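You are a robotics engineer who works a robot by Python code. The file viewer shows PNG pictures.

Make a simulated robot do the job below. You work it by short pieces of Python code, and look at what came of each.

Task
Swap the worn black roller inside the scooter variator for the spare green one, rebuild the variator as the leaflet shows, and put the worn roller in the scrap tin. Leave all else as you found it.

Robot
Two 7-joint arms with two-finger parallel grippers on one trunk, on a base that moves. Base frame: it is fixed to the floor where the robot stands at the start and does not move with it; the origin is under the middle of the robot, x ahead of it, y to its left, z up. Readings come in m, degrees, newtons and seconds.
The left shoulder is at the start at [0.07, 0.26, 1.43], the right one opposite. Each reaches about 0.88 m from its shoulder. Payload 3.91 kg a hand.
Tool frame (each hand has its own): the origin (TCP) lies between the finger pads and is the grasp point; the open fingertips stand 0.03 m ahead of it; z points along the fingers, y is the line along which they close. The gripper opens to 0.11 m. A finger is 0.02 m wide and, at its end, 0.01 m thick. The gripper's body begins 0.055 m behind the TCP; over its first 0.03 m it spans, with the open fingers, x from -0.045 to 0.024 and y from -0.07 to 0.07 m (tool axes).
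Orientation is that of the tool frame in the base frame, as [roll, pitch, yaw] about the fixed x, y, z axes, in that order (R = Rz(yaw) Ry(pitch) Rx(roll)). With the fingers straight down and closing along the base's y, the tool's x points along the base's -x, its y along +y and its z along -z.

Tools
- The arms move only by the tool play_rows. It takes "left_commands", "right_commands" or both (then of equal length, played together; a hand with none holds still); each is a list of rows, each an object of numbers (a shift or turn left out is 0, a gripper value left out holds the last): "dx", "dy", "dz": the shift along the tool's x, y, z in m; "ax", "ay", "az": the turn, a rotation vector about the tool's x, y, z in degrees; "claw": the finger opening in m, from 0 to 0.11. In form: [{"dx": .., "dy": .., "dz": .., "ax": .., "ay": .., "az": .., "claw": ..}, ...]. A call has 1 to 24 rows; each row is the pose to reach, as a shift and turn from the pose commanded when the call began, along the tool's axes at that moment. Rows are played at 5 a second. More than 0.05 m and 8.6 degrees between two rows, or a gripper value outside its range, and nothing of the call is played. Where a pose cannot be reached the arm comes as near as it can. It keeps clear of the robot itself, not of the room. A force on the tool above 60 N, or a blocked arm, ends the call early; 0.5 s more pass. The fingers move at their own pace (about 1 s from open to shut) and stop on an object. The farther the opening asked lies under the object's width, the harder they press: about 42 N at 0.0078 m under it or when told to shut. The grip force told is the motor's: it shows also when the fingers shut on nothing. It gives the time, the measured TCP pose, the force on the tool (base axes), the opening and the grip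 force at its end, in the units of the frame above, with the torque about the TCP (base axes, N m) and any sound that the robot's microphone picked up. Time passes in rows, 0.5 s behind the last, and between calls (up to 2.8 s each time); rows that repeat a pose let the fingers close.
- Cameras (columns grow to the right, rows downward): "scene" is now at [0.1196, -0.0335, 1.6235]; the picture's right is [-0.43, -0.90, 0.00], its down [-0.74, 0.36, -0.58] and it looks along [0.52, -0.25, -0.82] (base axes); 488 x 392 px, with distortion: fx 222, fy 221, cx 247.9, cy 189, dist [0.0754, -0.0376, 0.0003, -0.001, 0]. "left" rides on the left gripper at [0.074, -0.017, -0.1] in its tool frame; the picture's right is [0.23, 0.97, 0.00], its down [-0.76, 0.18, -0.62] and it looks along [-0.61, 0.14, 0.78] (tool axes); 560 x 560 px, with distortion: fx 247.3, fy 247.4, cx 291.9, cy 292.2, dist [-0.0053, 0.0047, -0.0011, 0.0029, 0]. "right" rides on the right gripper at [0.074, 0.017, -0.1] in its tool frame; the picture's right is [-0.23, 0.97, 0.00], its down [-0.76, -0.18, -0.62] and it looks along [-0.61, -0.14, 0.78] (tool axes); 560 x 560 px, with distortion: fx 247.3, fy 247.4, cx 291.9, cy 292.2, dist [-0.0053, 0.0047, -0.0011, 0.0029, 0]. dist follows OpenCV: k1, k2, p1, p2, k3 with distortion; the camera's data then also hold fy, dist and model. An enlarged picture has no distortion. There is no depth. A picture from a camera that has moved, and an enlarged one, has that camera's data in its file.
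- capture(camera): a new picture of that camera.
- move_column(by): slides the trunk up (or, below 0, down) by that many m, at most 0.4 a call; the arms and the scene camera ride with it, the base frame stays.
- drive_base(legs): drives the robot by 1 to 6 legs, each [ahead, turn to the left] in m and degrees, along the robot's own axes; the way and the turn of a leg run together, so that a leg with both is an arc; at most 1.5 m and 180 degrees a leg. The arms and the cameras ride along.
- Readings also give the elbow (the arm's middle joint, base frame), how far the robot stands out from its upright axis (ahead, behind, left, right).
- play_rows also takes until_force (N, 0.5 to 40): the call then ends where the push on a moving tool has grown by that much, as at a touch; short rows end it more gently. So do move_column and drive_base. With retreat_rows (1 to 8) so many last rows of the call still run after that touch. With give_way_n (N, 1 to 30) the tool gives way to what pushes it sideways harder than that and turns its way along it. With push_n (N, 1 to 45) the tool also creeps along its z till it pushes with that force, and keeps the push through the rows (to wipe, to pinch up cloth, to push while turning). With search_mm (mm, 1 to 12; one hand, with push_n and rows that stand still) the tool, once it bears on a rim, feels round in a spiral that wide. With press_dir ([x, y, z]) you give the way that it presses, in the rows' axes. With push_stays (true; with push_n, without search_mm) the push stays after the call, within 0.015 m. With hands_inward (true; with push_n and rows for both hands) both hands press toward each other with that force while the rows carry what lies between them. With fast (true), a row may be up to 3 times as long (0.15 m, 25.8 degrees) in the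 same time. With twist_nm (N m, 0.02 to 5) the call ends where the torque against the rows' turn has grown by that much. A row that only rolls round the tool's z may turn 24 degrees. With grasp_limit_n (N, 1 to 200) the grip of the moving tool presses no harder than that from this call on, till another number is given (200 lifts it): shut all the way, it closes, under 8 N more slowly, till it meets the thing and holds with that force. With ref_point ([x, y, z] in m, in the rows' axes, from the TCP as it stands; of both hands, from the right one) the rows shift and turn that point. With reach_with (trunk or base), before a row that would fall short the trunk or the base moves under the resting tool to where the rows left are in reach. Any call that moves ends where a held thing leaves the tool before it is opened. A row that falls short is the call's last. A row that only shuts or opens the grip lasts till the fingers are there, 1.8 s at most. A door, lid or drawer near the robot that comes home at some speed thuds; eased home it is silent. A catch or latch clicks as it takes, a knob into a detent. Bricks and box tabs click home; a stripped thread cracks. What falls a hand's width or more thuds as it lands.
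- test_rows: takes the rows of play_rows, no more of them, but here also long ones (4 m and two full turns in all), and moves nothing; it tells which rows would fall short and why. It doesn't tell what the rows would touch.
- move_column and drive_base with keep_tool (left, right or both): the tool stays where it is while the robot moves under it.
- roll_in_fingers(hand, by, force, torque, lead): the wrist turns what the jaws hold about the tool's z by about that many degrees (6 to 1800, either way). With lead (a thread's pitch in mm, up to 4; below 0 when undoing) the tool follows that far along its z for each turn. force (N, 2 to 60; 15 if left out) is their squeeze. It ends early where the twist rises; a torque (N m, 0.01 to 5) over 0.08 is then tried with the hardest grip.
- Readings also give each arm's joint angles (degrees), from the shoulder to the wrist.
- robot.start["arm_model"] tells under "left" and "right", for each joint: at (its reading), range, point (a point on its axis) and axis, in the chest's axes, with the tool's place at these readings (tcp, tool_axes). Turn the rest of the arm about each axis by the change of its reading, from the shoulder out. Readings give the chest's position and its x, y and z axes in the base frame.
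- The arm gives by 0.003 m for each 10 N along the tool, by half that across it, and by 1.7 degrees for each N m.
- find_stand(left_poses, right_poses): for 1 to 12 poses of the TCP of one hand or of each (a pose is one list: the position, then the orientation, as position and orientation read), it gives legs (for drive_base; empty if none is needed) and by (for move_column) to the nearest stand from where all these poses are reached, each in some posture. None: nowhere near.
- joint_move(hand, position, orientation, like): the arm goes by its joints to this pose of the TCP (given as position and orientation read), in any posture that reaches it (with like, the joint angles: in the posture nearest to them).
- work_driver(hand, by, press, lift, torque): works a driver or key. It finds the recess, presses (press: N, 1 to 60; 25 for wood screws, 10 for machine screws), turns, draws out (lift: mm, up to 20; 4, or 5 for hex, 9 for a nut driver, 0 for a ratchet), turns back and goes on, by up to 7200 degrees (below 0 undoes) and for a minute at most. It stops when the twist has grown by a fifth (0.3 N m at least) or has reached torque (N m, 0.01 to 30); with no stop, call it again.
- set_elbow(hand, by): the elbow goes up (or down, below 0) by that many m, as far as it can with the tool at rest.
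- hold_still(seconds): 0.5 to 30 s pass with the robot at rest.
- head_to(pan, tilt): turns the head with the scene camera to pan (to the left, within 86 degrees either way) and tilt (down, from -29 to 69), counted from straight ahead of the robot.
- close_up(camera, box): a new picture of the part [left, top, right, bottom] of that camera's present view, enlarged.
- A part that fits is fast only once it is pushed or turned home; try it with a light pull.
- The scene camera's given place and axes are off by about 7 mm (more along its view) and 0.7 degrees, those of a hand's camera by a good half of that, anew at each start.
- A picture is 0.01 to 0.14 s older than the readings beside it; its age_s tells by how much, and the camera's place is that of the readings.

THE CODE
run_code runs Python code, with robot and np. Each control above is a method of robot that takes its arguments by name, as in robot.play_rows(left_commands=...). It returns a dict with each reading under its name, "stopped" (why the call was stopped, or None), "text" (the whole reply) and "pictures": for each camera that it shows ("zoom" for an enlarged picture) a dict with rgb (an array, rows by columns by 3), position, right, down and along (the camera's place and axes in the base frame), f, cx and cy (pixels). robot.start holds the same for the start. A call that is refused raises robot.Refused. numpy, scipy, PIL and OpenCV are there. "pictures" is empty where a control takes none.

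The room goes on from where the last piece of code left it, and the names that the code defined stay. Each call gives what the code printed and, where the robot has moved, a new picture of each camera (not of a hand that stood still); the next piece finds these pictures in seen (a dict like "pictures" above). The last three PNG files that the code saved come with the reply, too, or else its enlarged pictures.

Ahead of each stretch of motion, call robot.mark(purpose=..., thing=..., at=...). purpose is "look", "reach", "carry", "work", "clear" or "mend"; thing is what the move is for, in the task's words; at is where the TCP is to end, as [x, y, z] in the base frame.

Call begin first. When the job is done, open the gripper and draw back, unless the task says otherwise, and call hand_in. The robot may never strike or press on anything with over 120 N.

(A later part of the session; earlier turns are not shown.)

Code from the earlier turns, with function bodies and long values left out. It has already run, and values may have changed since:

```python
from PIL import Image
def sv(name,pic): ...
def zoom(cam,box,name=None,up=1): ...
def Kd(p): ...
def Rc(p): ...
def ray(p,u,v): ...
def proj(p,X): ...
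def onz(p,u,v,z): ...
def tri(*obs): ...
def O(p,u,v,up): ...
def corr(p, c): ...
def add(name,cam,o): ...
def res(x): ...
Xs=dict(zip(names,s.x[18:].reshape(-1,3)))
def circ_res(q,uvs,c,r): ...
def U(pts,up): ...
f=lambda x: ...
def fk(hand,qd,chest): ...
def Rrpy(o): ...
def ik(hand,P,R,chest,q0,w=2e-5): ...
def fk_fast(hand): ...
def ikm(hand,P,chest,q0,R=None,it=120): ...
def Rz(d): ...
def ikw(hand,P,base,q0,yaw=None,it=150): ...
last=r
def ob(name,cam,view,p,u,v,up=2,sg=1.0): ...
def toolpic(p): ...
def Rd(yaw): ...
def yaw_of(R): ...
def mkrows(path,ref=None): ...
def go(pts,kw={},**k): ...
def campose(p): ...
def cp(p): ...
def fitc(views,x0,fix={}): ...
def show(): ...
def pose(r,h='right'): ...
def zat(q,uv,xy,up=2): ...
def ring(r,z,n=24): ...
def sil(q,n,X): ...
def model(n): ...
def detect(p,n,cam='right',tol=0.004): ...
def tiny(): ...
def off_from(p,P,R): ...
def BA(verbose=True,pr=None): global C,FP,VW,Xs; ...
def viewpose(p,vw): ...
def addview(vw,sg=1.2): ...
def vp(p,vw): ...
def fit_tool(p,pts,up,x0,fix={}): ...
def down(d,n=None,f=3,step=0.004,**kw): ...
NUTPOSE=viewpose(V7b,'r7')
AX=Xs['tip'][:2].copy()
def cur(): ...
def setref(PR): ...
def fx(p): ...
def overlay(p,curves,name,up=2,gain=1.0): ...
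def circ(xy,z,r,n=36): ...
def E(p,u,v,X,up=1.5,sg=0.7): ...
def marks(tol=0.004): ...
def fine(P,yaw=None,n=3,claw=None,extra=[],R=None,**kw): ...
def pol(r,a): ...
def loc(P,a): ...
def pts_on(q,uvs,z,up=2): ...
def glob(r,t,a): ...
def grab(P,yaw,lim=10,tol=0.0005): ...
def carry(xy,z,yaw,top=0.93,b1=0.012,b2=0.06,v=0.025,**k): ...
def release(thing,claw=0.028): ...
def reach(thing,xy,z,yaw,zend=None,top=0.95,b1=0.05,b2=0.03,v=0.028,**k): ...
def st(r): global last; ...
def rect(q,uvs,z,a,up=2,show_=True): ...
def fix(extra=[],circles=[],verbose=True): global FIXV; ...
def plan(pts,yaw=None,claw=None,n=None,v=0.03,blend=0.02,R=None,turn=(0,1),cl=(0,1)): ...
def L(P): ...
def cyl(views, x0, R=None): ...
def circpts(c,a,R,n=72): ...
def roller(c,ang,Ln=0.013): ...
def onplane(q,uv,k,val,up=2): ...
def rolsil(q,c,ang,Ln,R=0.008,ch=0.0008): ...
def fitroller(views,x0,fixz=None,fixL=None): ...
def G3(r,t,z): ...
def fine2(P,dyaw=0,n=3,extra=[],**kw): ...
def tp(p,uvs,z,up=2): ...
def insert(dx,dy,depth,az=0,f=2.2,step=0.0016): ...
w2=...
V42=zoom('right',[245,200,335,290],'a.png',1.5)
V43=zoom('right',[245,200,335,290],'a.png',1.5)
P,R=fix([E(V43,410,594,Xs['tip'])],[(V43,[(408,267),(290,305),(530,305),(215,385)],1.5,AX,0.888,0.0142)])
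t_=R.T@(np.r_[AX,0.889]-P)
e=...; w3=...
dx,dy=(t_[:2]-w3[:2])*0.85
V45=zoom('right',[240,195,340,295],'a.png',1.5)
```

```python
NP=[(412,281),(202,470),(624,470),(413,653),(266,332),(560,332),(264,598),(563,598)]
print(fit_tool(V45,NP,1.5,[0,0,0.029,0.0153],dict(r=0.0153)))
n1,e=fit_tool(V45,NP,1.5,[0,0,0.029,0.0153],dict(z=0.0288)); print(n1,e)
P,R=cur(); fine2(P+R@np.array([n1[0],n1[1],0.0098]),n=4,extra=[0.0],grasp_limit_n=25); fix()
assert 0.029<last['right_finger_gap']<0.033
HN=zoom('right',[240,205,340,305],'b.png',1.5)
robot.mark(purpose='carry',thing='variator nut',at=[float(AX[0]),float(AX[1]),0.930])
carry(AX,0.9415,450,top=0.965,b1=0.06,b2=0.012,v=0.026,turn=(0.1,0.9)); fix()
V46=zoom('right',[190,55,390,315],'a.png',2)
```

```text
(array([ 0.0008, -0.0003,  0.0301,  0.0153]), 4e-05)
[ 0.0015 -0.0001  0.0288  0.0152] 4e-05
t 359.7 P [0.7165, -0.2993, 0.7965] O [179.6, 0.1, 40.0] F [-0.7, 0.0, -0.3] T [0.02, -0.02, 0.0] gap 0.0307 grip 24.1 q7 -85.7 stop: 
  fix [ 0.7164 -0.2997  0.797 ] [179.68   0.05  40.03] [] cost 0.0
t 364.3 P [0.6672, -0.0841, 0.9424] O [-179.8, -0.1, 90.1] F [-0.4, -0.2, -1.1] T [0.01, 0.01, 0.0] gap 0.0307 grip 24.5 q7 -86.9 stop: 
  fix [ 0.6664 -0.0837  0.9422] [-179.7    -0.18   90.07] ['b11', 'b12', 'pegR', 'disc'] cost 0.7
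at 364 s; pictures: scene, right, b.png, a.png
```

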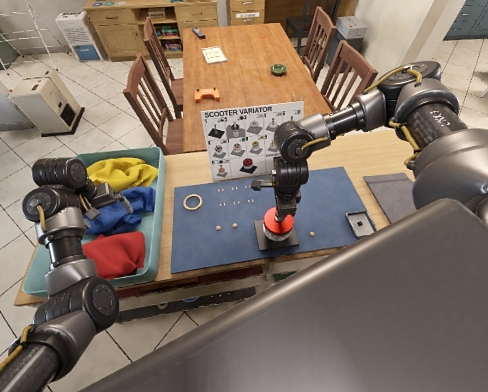

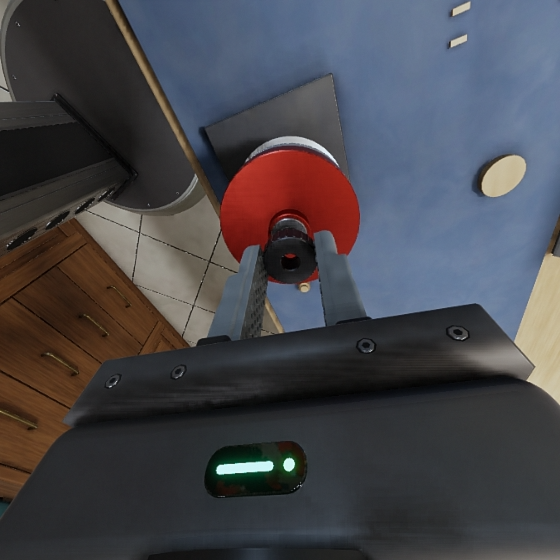

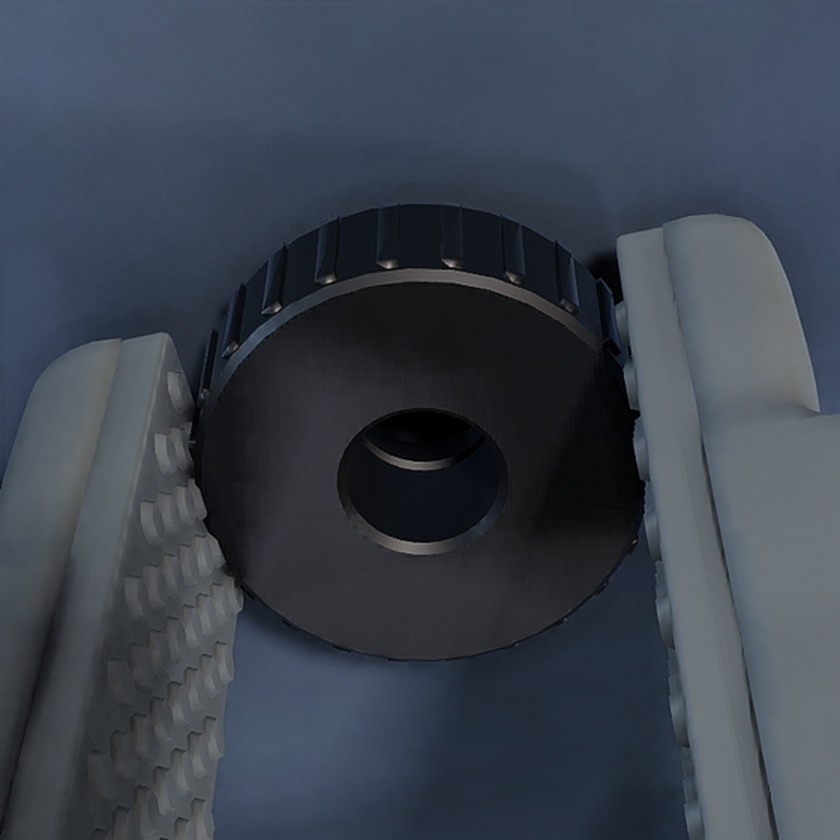

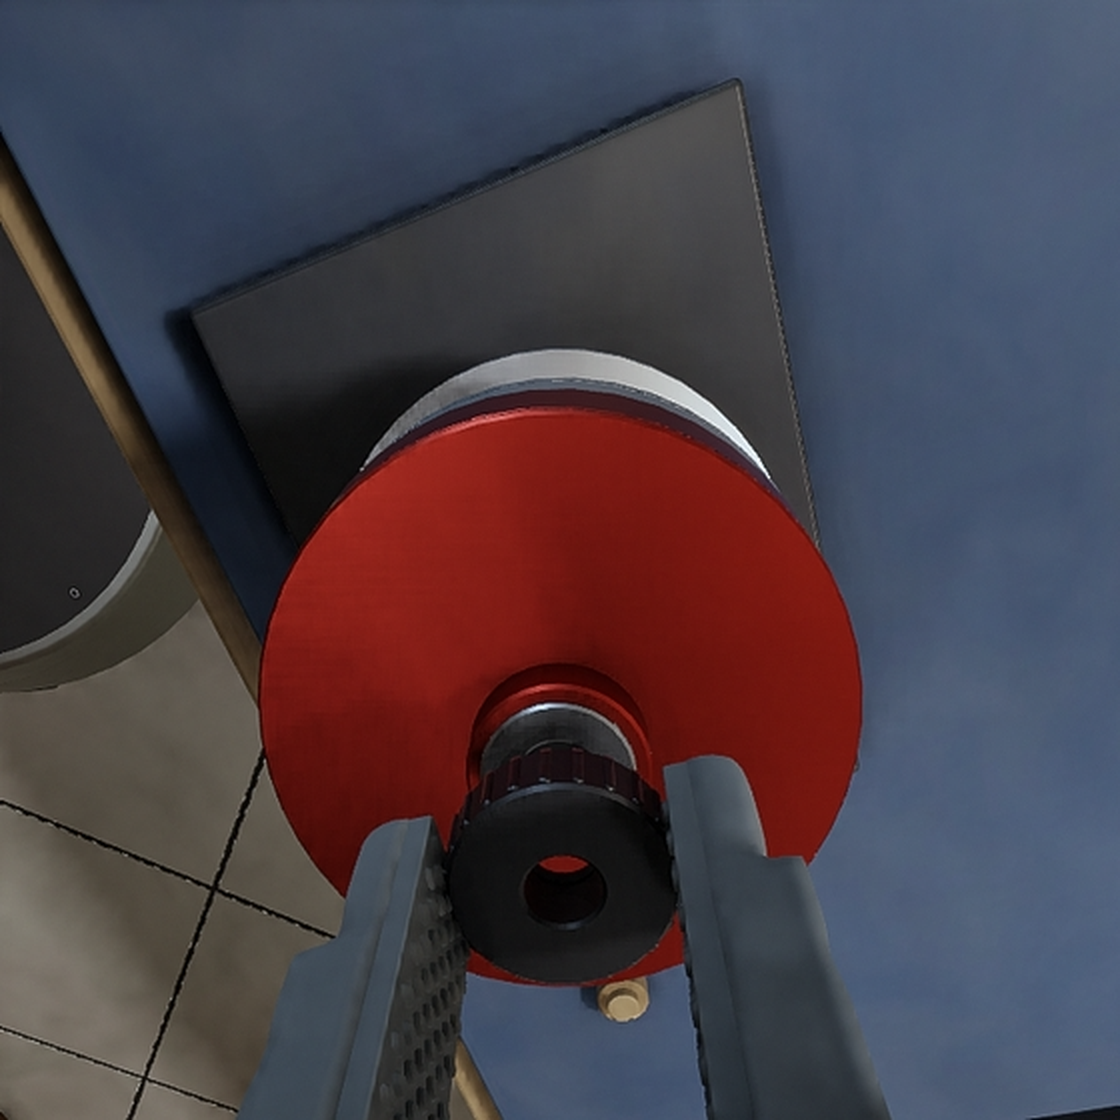

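```python
P,R=fix([E(V46,192,316,Xs['cNL'],2,1.5),E(V46,740,82,Xs['cFL'],2,1.5)],[(V46,[(560,412),(262,700),(859,700),(340,505),(785,505),(345,890),(808,858),(600,984)],2,np.array([0.6656,-0.0835]),0.8778,0.0493)])
n2,e=fit_tool(HN,[(420,282),(203,480),(422,658),(268,335),(572,335),(268,603),(575,603)],1.5,[0,0,0.019,0.0153],dict(z=0.0192)); print(n2,e)
t_=R.T@(Xs['tip']-P); print(t_)
insert(t_[0]-n2[0],t_[1]-n2[1],0.015,f=4,step=0.0016); fix()
V47=zoom('right',[240,205,340,305],'a.png',1.5)
```

```text
fix [ 0.6663 -0.0838  0.9427] [-179.68   -0.2    90.08] ['b11', 'b12', 'pegR', 'disc'] cost 9.7
[0.     0.0002 0.0192 0.015 ] 3e-05
[-0.     -0.0008  0.0398]
t 367.0 P [0.6654, -0.0832, 0.9308] O [-179.8, -0.1, 90.0] F [0.7, 0.5, 0.1] T [0.02, 0.01, 0.02] gap 0.0304 grip 23.0 q7 -87.7 stop: stopped in row 11 (right hand): the force on the tool changed by as much as was asked; the
  fix [ 0.6653 -0.0832  0.9311] [-179.77   -0.2    90.  ] ['b12', 'disc'] cost 0.2
at 367 s; pictures: scene, right, a.png
```

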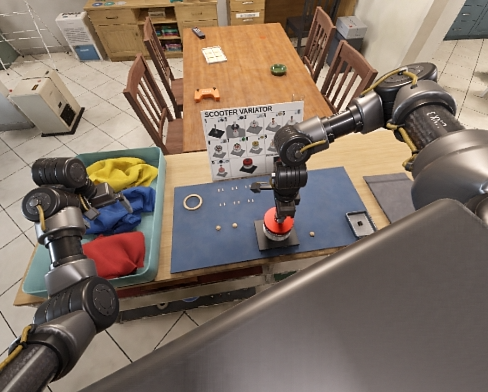

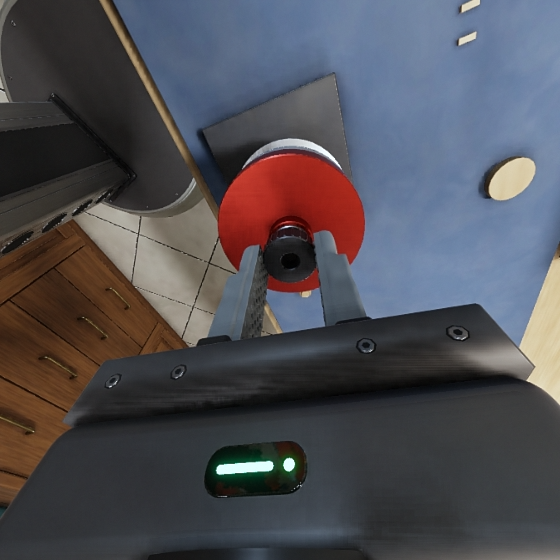

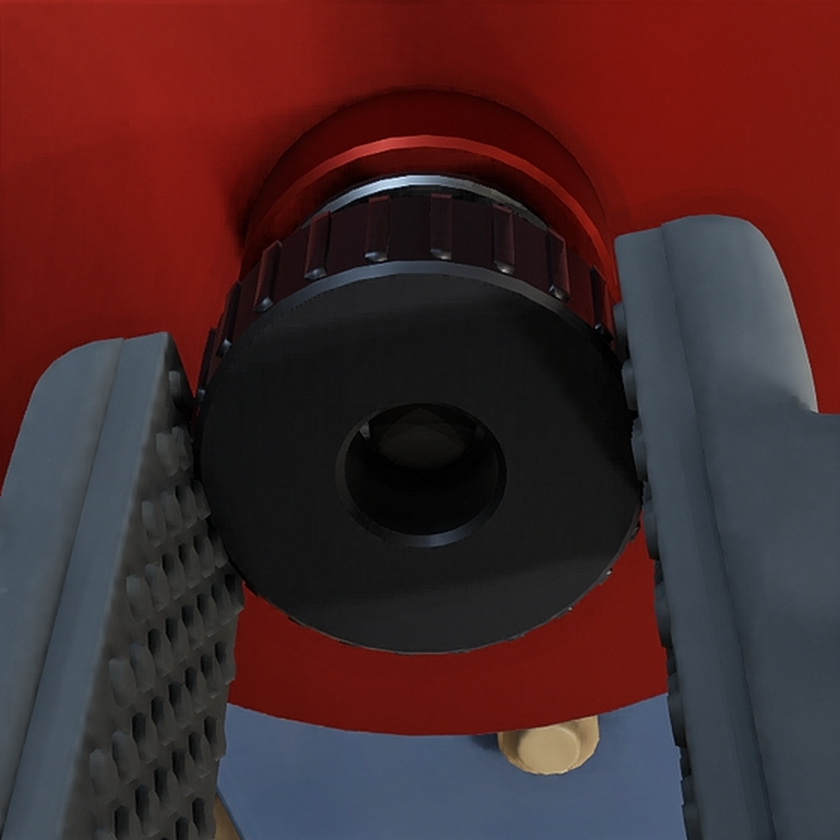

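```python
robot.mark(purpose='work',thing='variator nut',at=[float(AX[0]),float(AX[1]),0.923])
st(robot.play_rows(right_commands=[dict(az=a) for a in (6,18,34,52,70,88,106,124,142,160,174,180)],push_n=4,twist_nm=0.25)); fix()
V48=zoom('right',[240,205,340,305],'a.png',1.5)
```

```text
t 369.9 P [0.6663, -0.0846, 0.9292] O [179.8, 0.0, -90.5] F [-0.3, -3.3, 3.5] T [0.02, -0.01, 0.06] gap 0.0288 grip 24.2 q7 91.1 stop: 
  fix [ 0.6654 -0.084   0.9306] [179.93  -0.03 -90.36] ['b2', 'b3', 'b4', 'b5', 'b6', 'b10', 'b11', 'b12', 'pegL2', 'disc'] cost 0.7
at 370 s; pictures: scene, right, a.png
```

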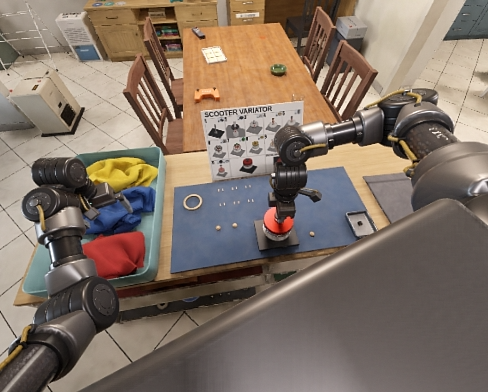

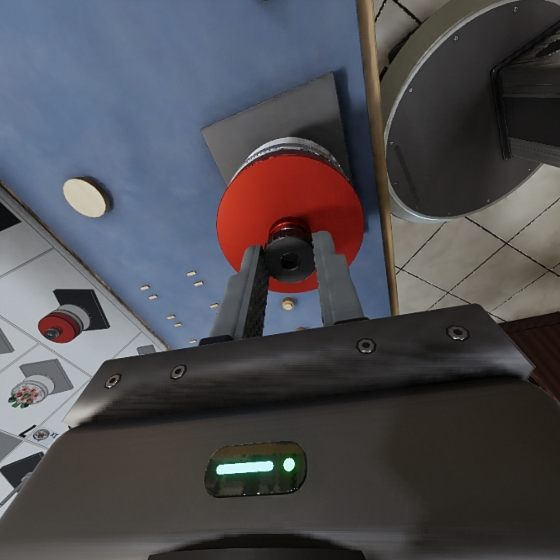

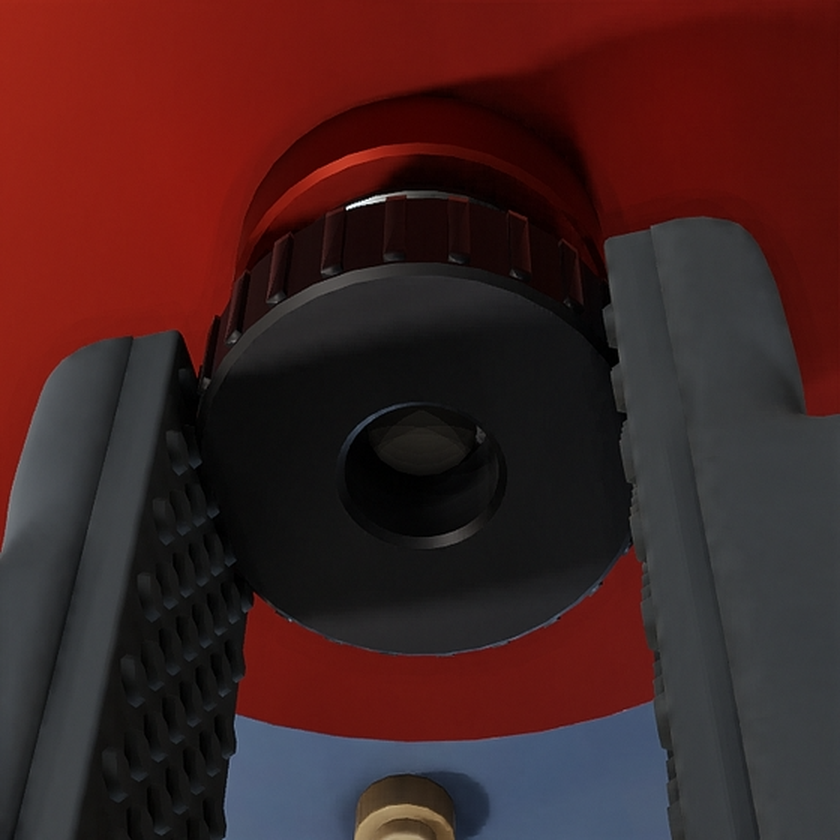

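```python
r=st(robot.roll_in_fingers(hand='right',by=1800,force=15,torque=0.6,lead=1.55)); fix()
V49=zoom('right',[220,190,370,340],'a.png',1.5)
```

```text
t 429.3 P [0.6657, -0.0842, 0.9238] O [179.9, 0.4, -151.0] F [-0.3, -0.5, -0.3] T [-0.02, 0.02, 0.01] gap 0.0453 grip 0.0 q7 150.1 stop: 
   ['fingers rolled: 960.0', 'strokes: 6']
  fix [ 0.6657 -0.084   0.9244] [ 179.89    0.32 -151.09] ['b11', 'b12', 'pegL1', 'pegL2', 'pegR'] cost 1.4
at 429 s; pictures: scene, right, a.png
```

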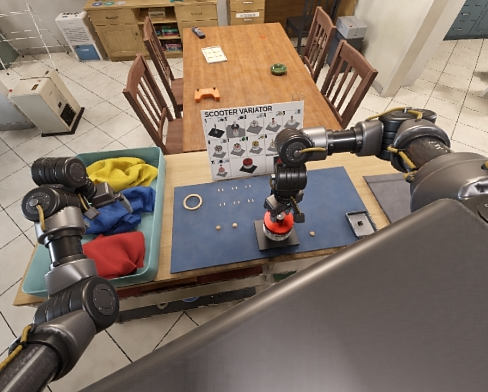

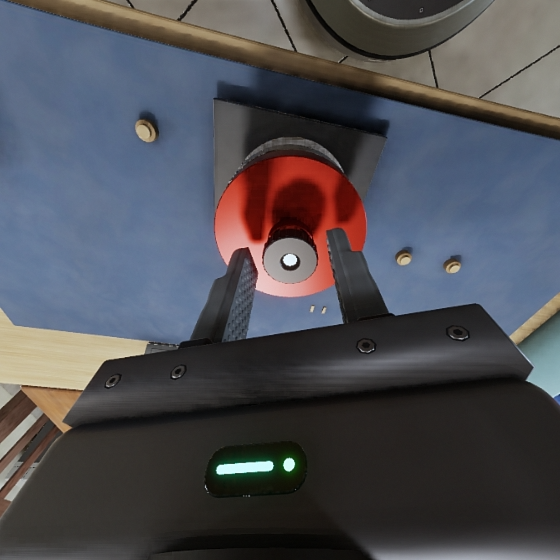

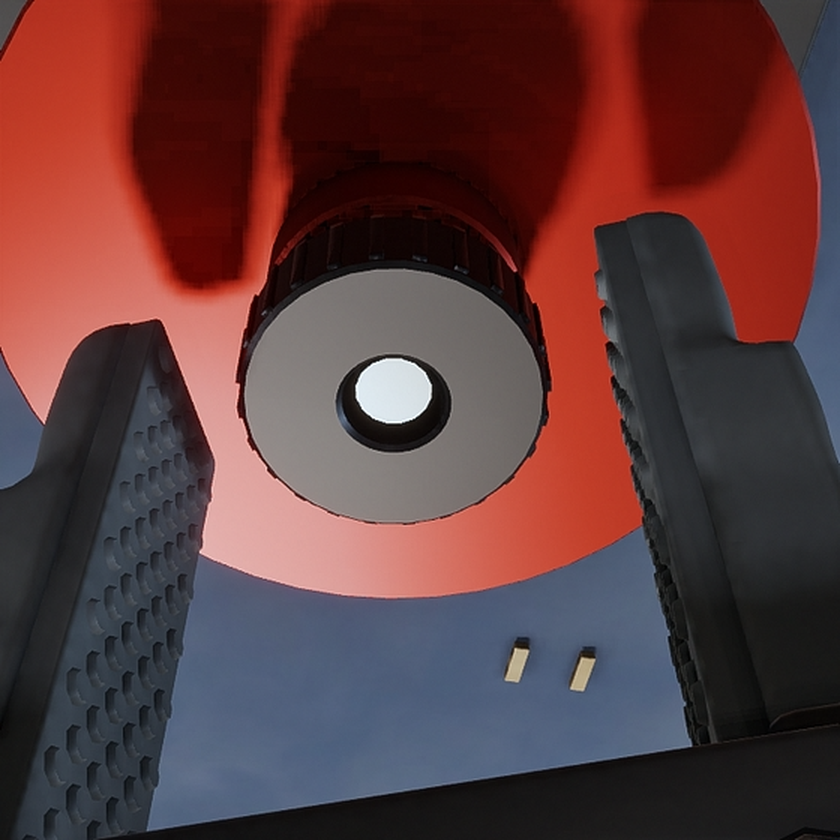

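```python
r=st(robot.roll_in_fingers(hand='right',by=720,force=15,torque=0.6,lead=1.55)); print(r['stopped']); fix()
V50=zoom('right',[220,190,370,340],'a.png',2)
```

```text
t 471.8 P [0.6662, -0.0832, 0.9225] O [179.9, 0.4, -120.6] F [1.1, 0.2, -0.2] T [0.0, 0.01, 0.01] gap 0.0457 grip 0.0 q7 118.8 stop: it turns too hard, or the strokes slip, at about 0.44 N m
   ['fingers rolled: 320.0', 'strokes: 5']
it turns too hard, or the strokes slip, at about 0.44 N m
  fix [ 0.6657 -0.0838  0.9227] [ 179.9     0.27 -120.65] ['b10', 'b11', 'pegR', 'disc'] cost 1.7
at 472 s; pictures: scene, right, a.png
```

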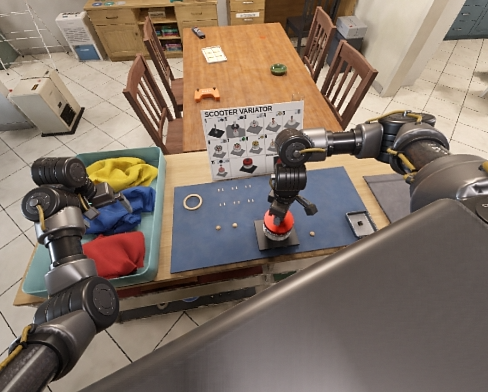

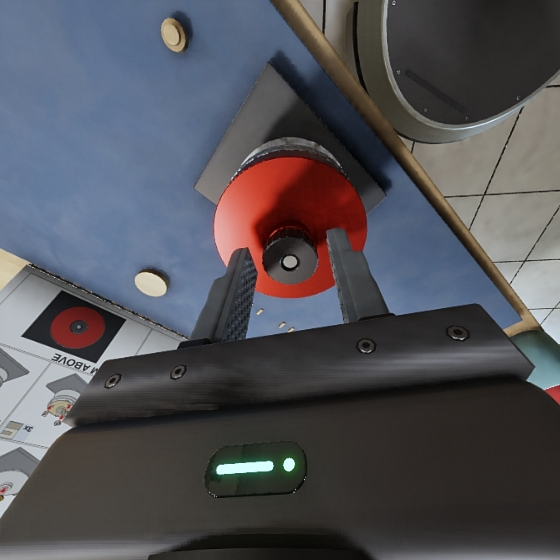

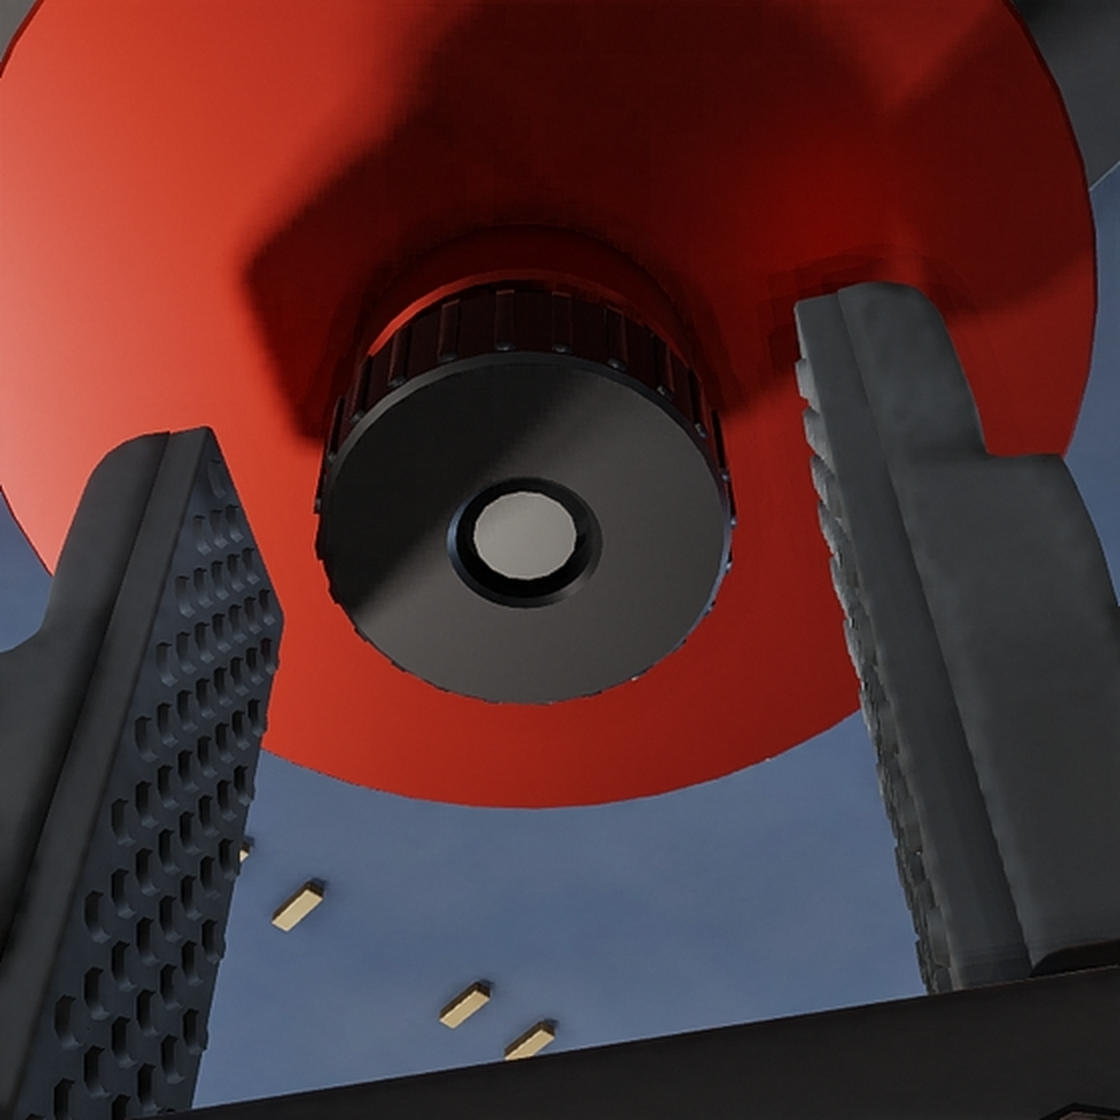

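```python
Zk=zoom('right',[185,50,395,260]); print('base corners, map -> picture',(proj(cp(fx(Zk)),[Xs['cNR'],Xs['cFR'],Xs['cNL']])).round(0)); Image.fromarray(Zk['rgb']).save('c.png')
robot.mark(purpose='clear',thing='variator',at=[0.60,-0.25,1.02])
P0,R0=cur()
go([[P0[0],P0[1],1.0],[0.60,-0.25,1.02]],yaw=yaw_of(R0),claw=0.11,cl=(0.15,1),blend=0.04,v=0.028)
Zf=zoom('scene',[165,165,385,290],'a.png',2); Zg=zoom('scene',[254,203,304,258],'b.png',1.5)
```

```text
base corners, map -> picture [[222.  32.]
 [ 24. 366.]
 [538. 389.]]
t 474.9 P [0.5987, -0.2495, 1.0194] O [-179.8, 0.0, -120.6] F [-0.9, 0.0, 1.0] T [0.0, -0.02, 0.0] gap 0.1102 grip 0.1 q7 114.9 stop:
at 475 s; pictures: scene, right, c.png, a.png, b.png
```

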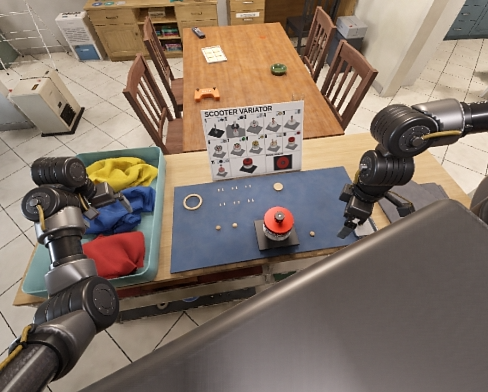

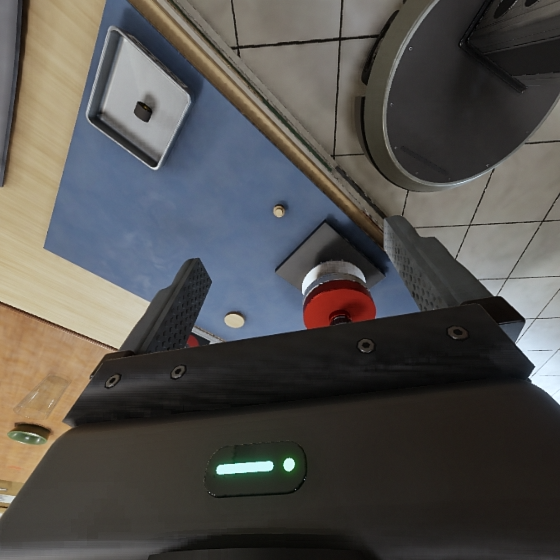

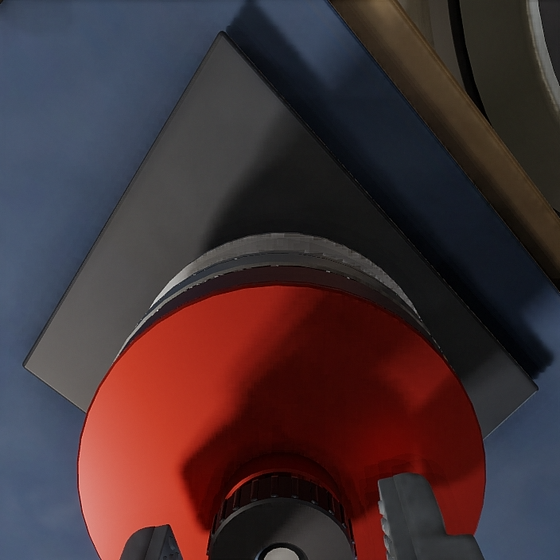

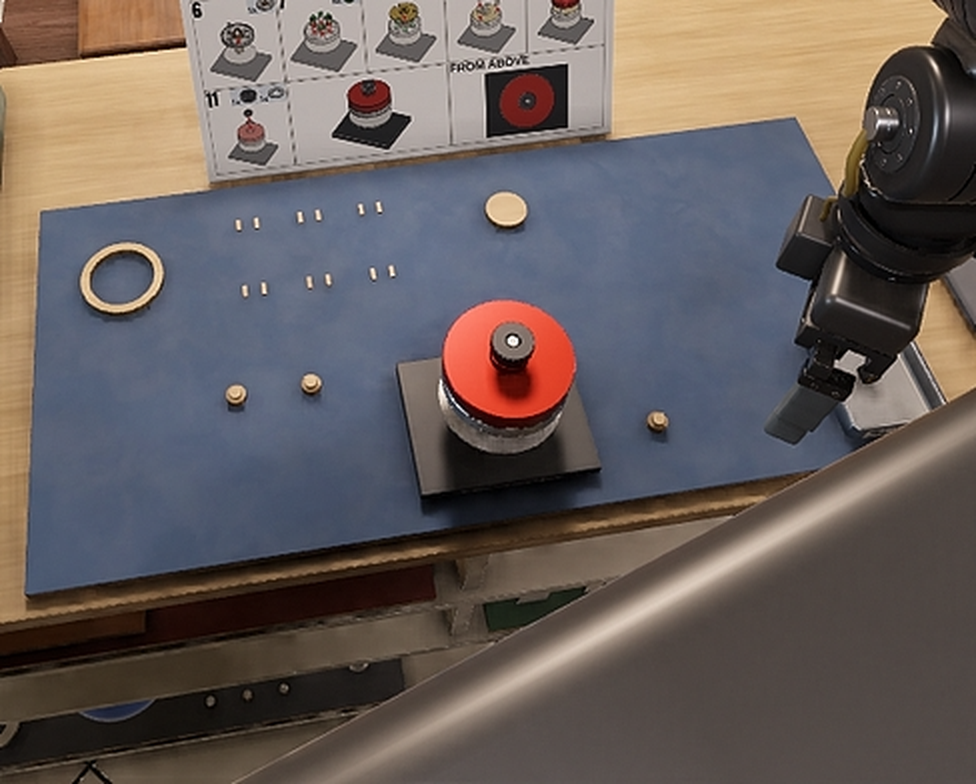

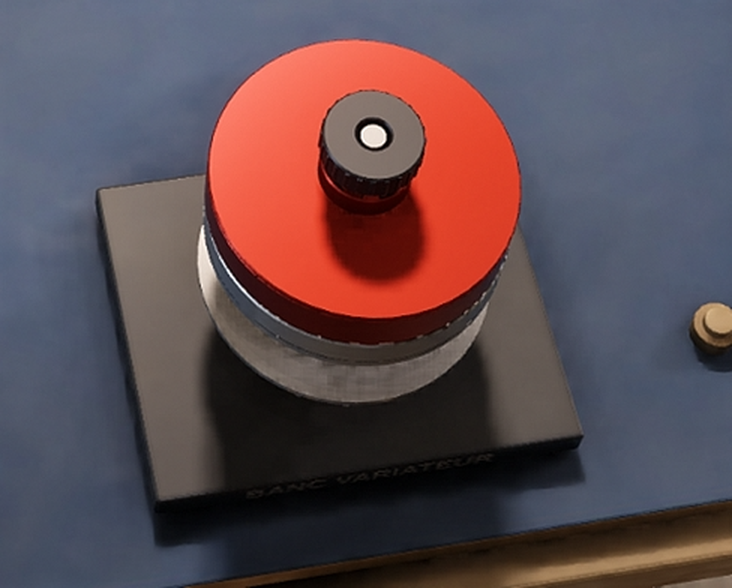

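```python
Ta=zoom('right',[70,15,230,175],'a.png',1)
robot.hold_still(seconds=1.0)
Tb=zoom('right',[70,15,230,175],'b.png',1)
```

```text
at 476 s; pictures: scene, a.png, b.png
```

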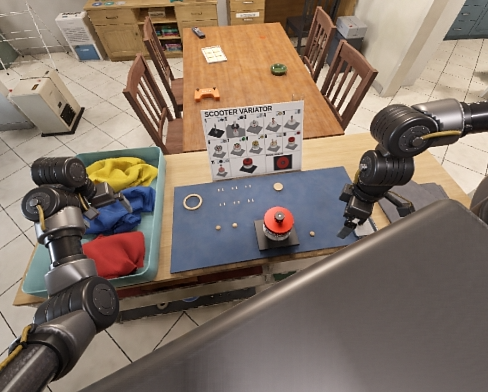

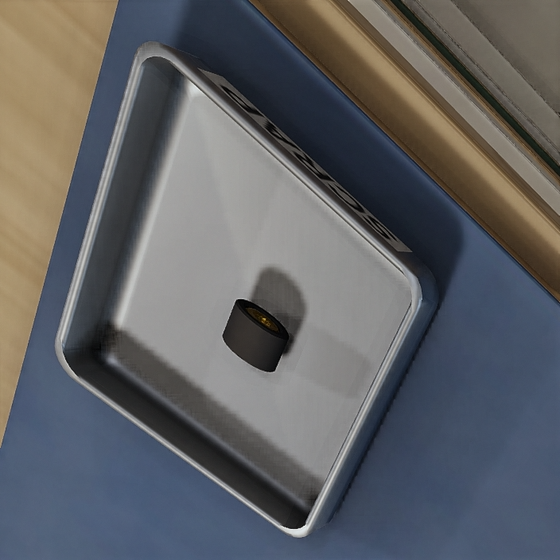

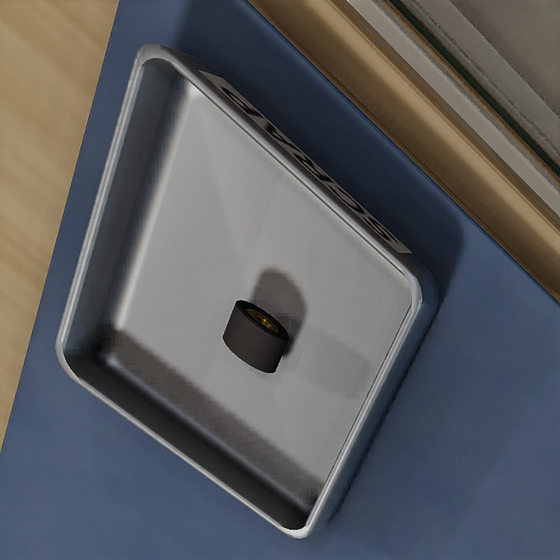

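Request:
hand_in()

```text
Handed in.
```

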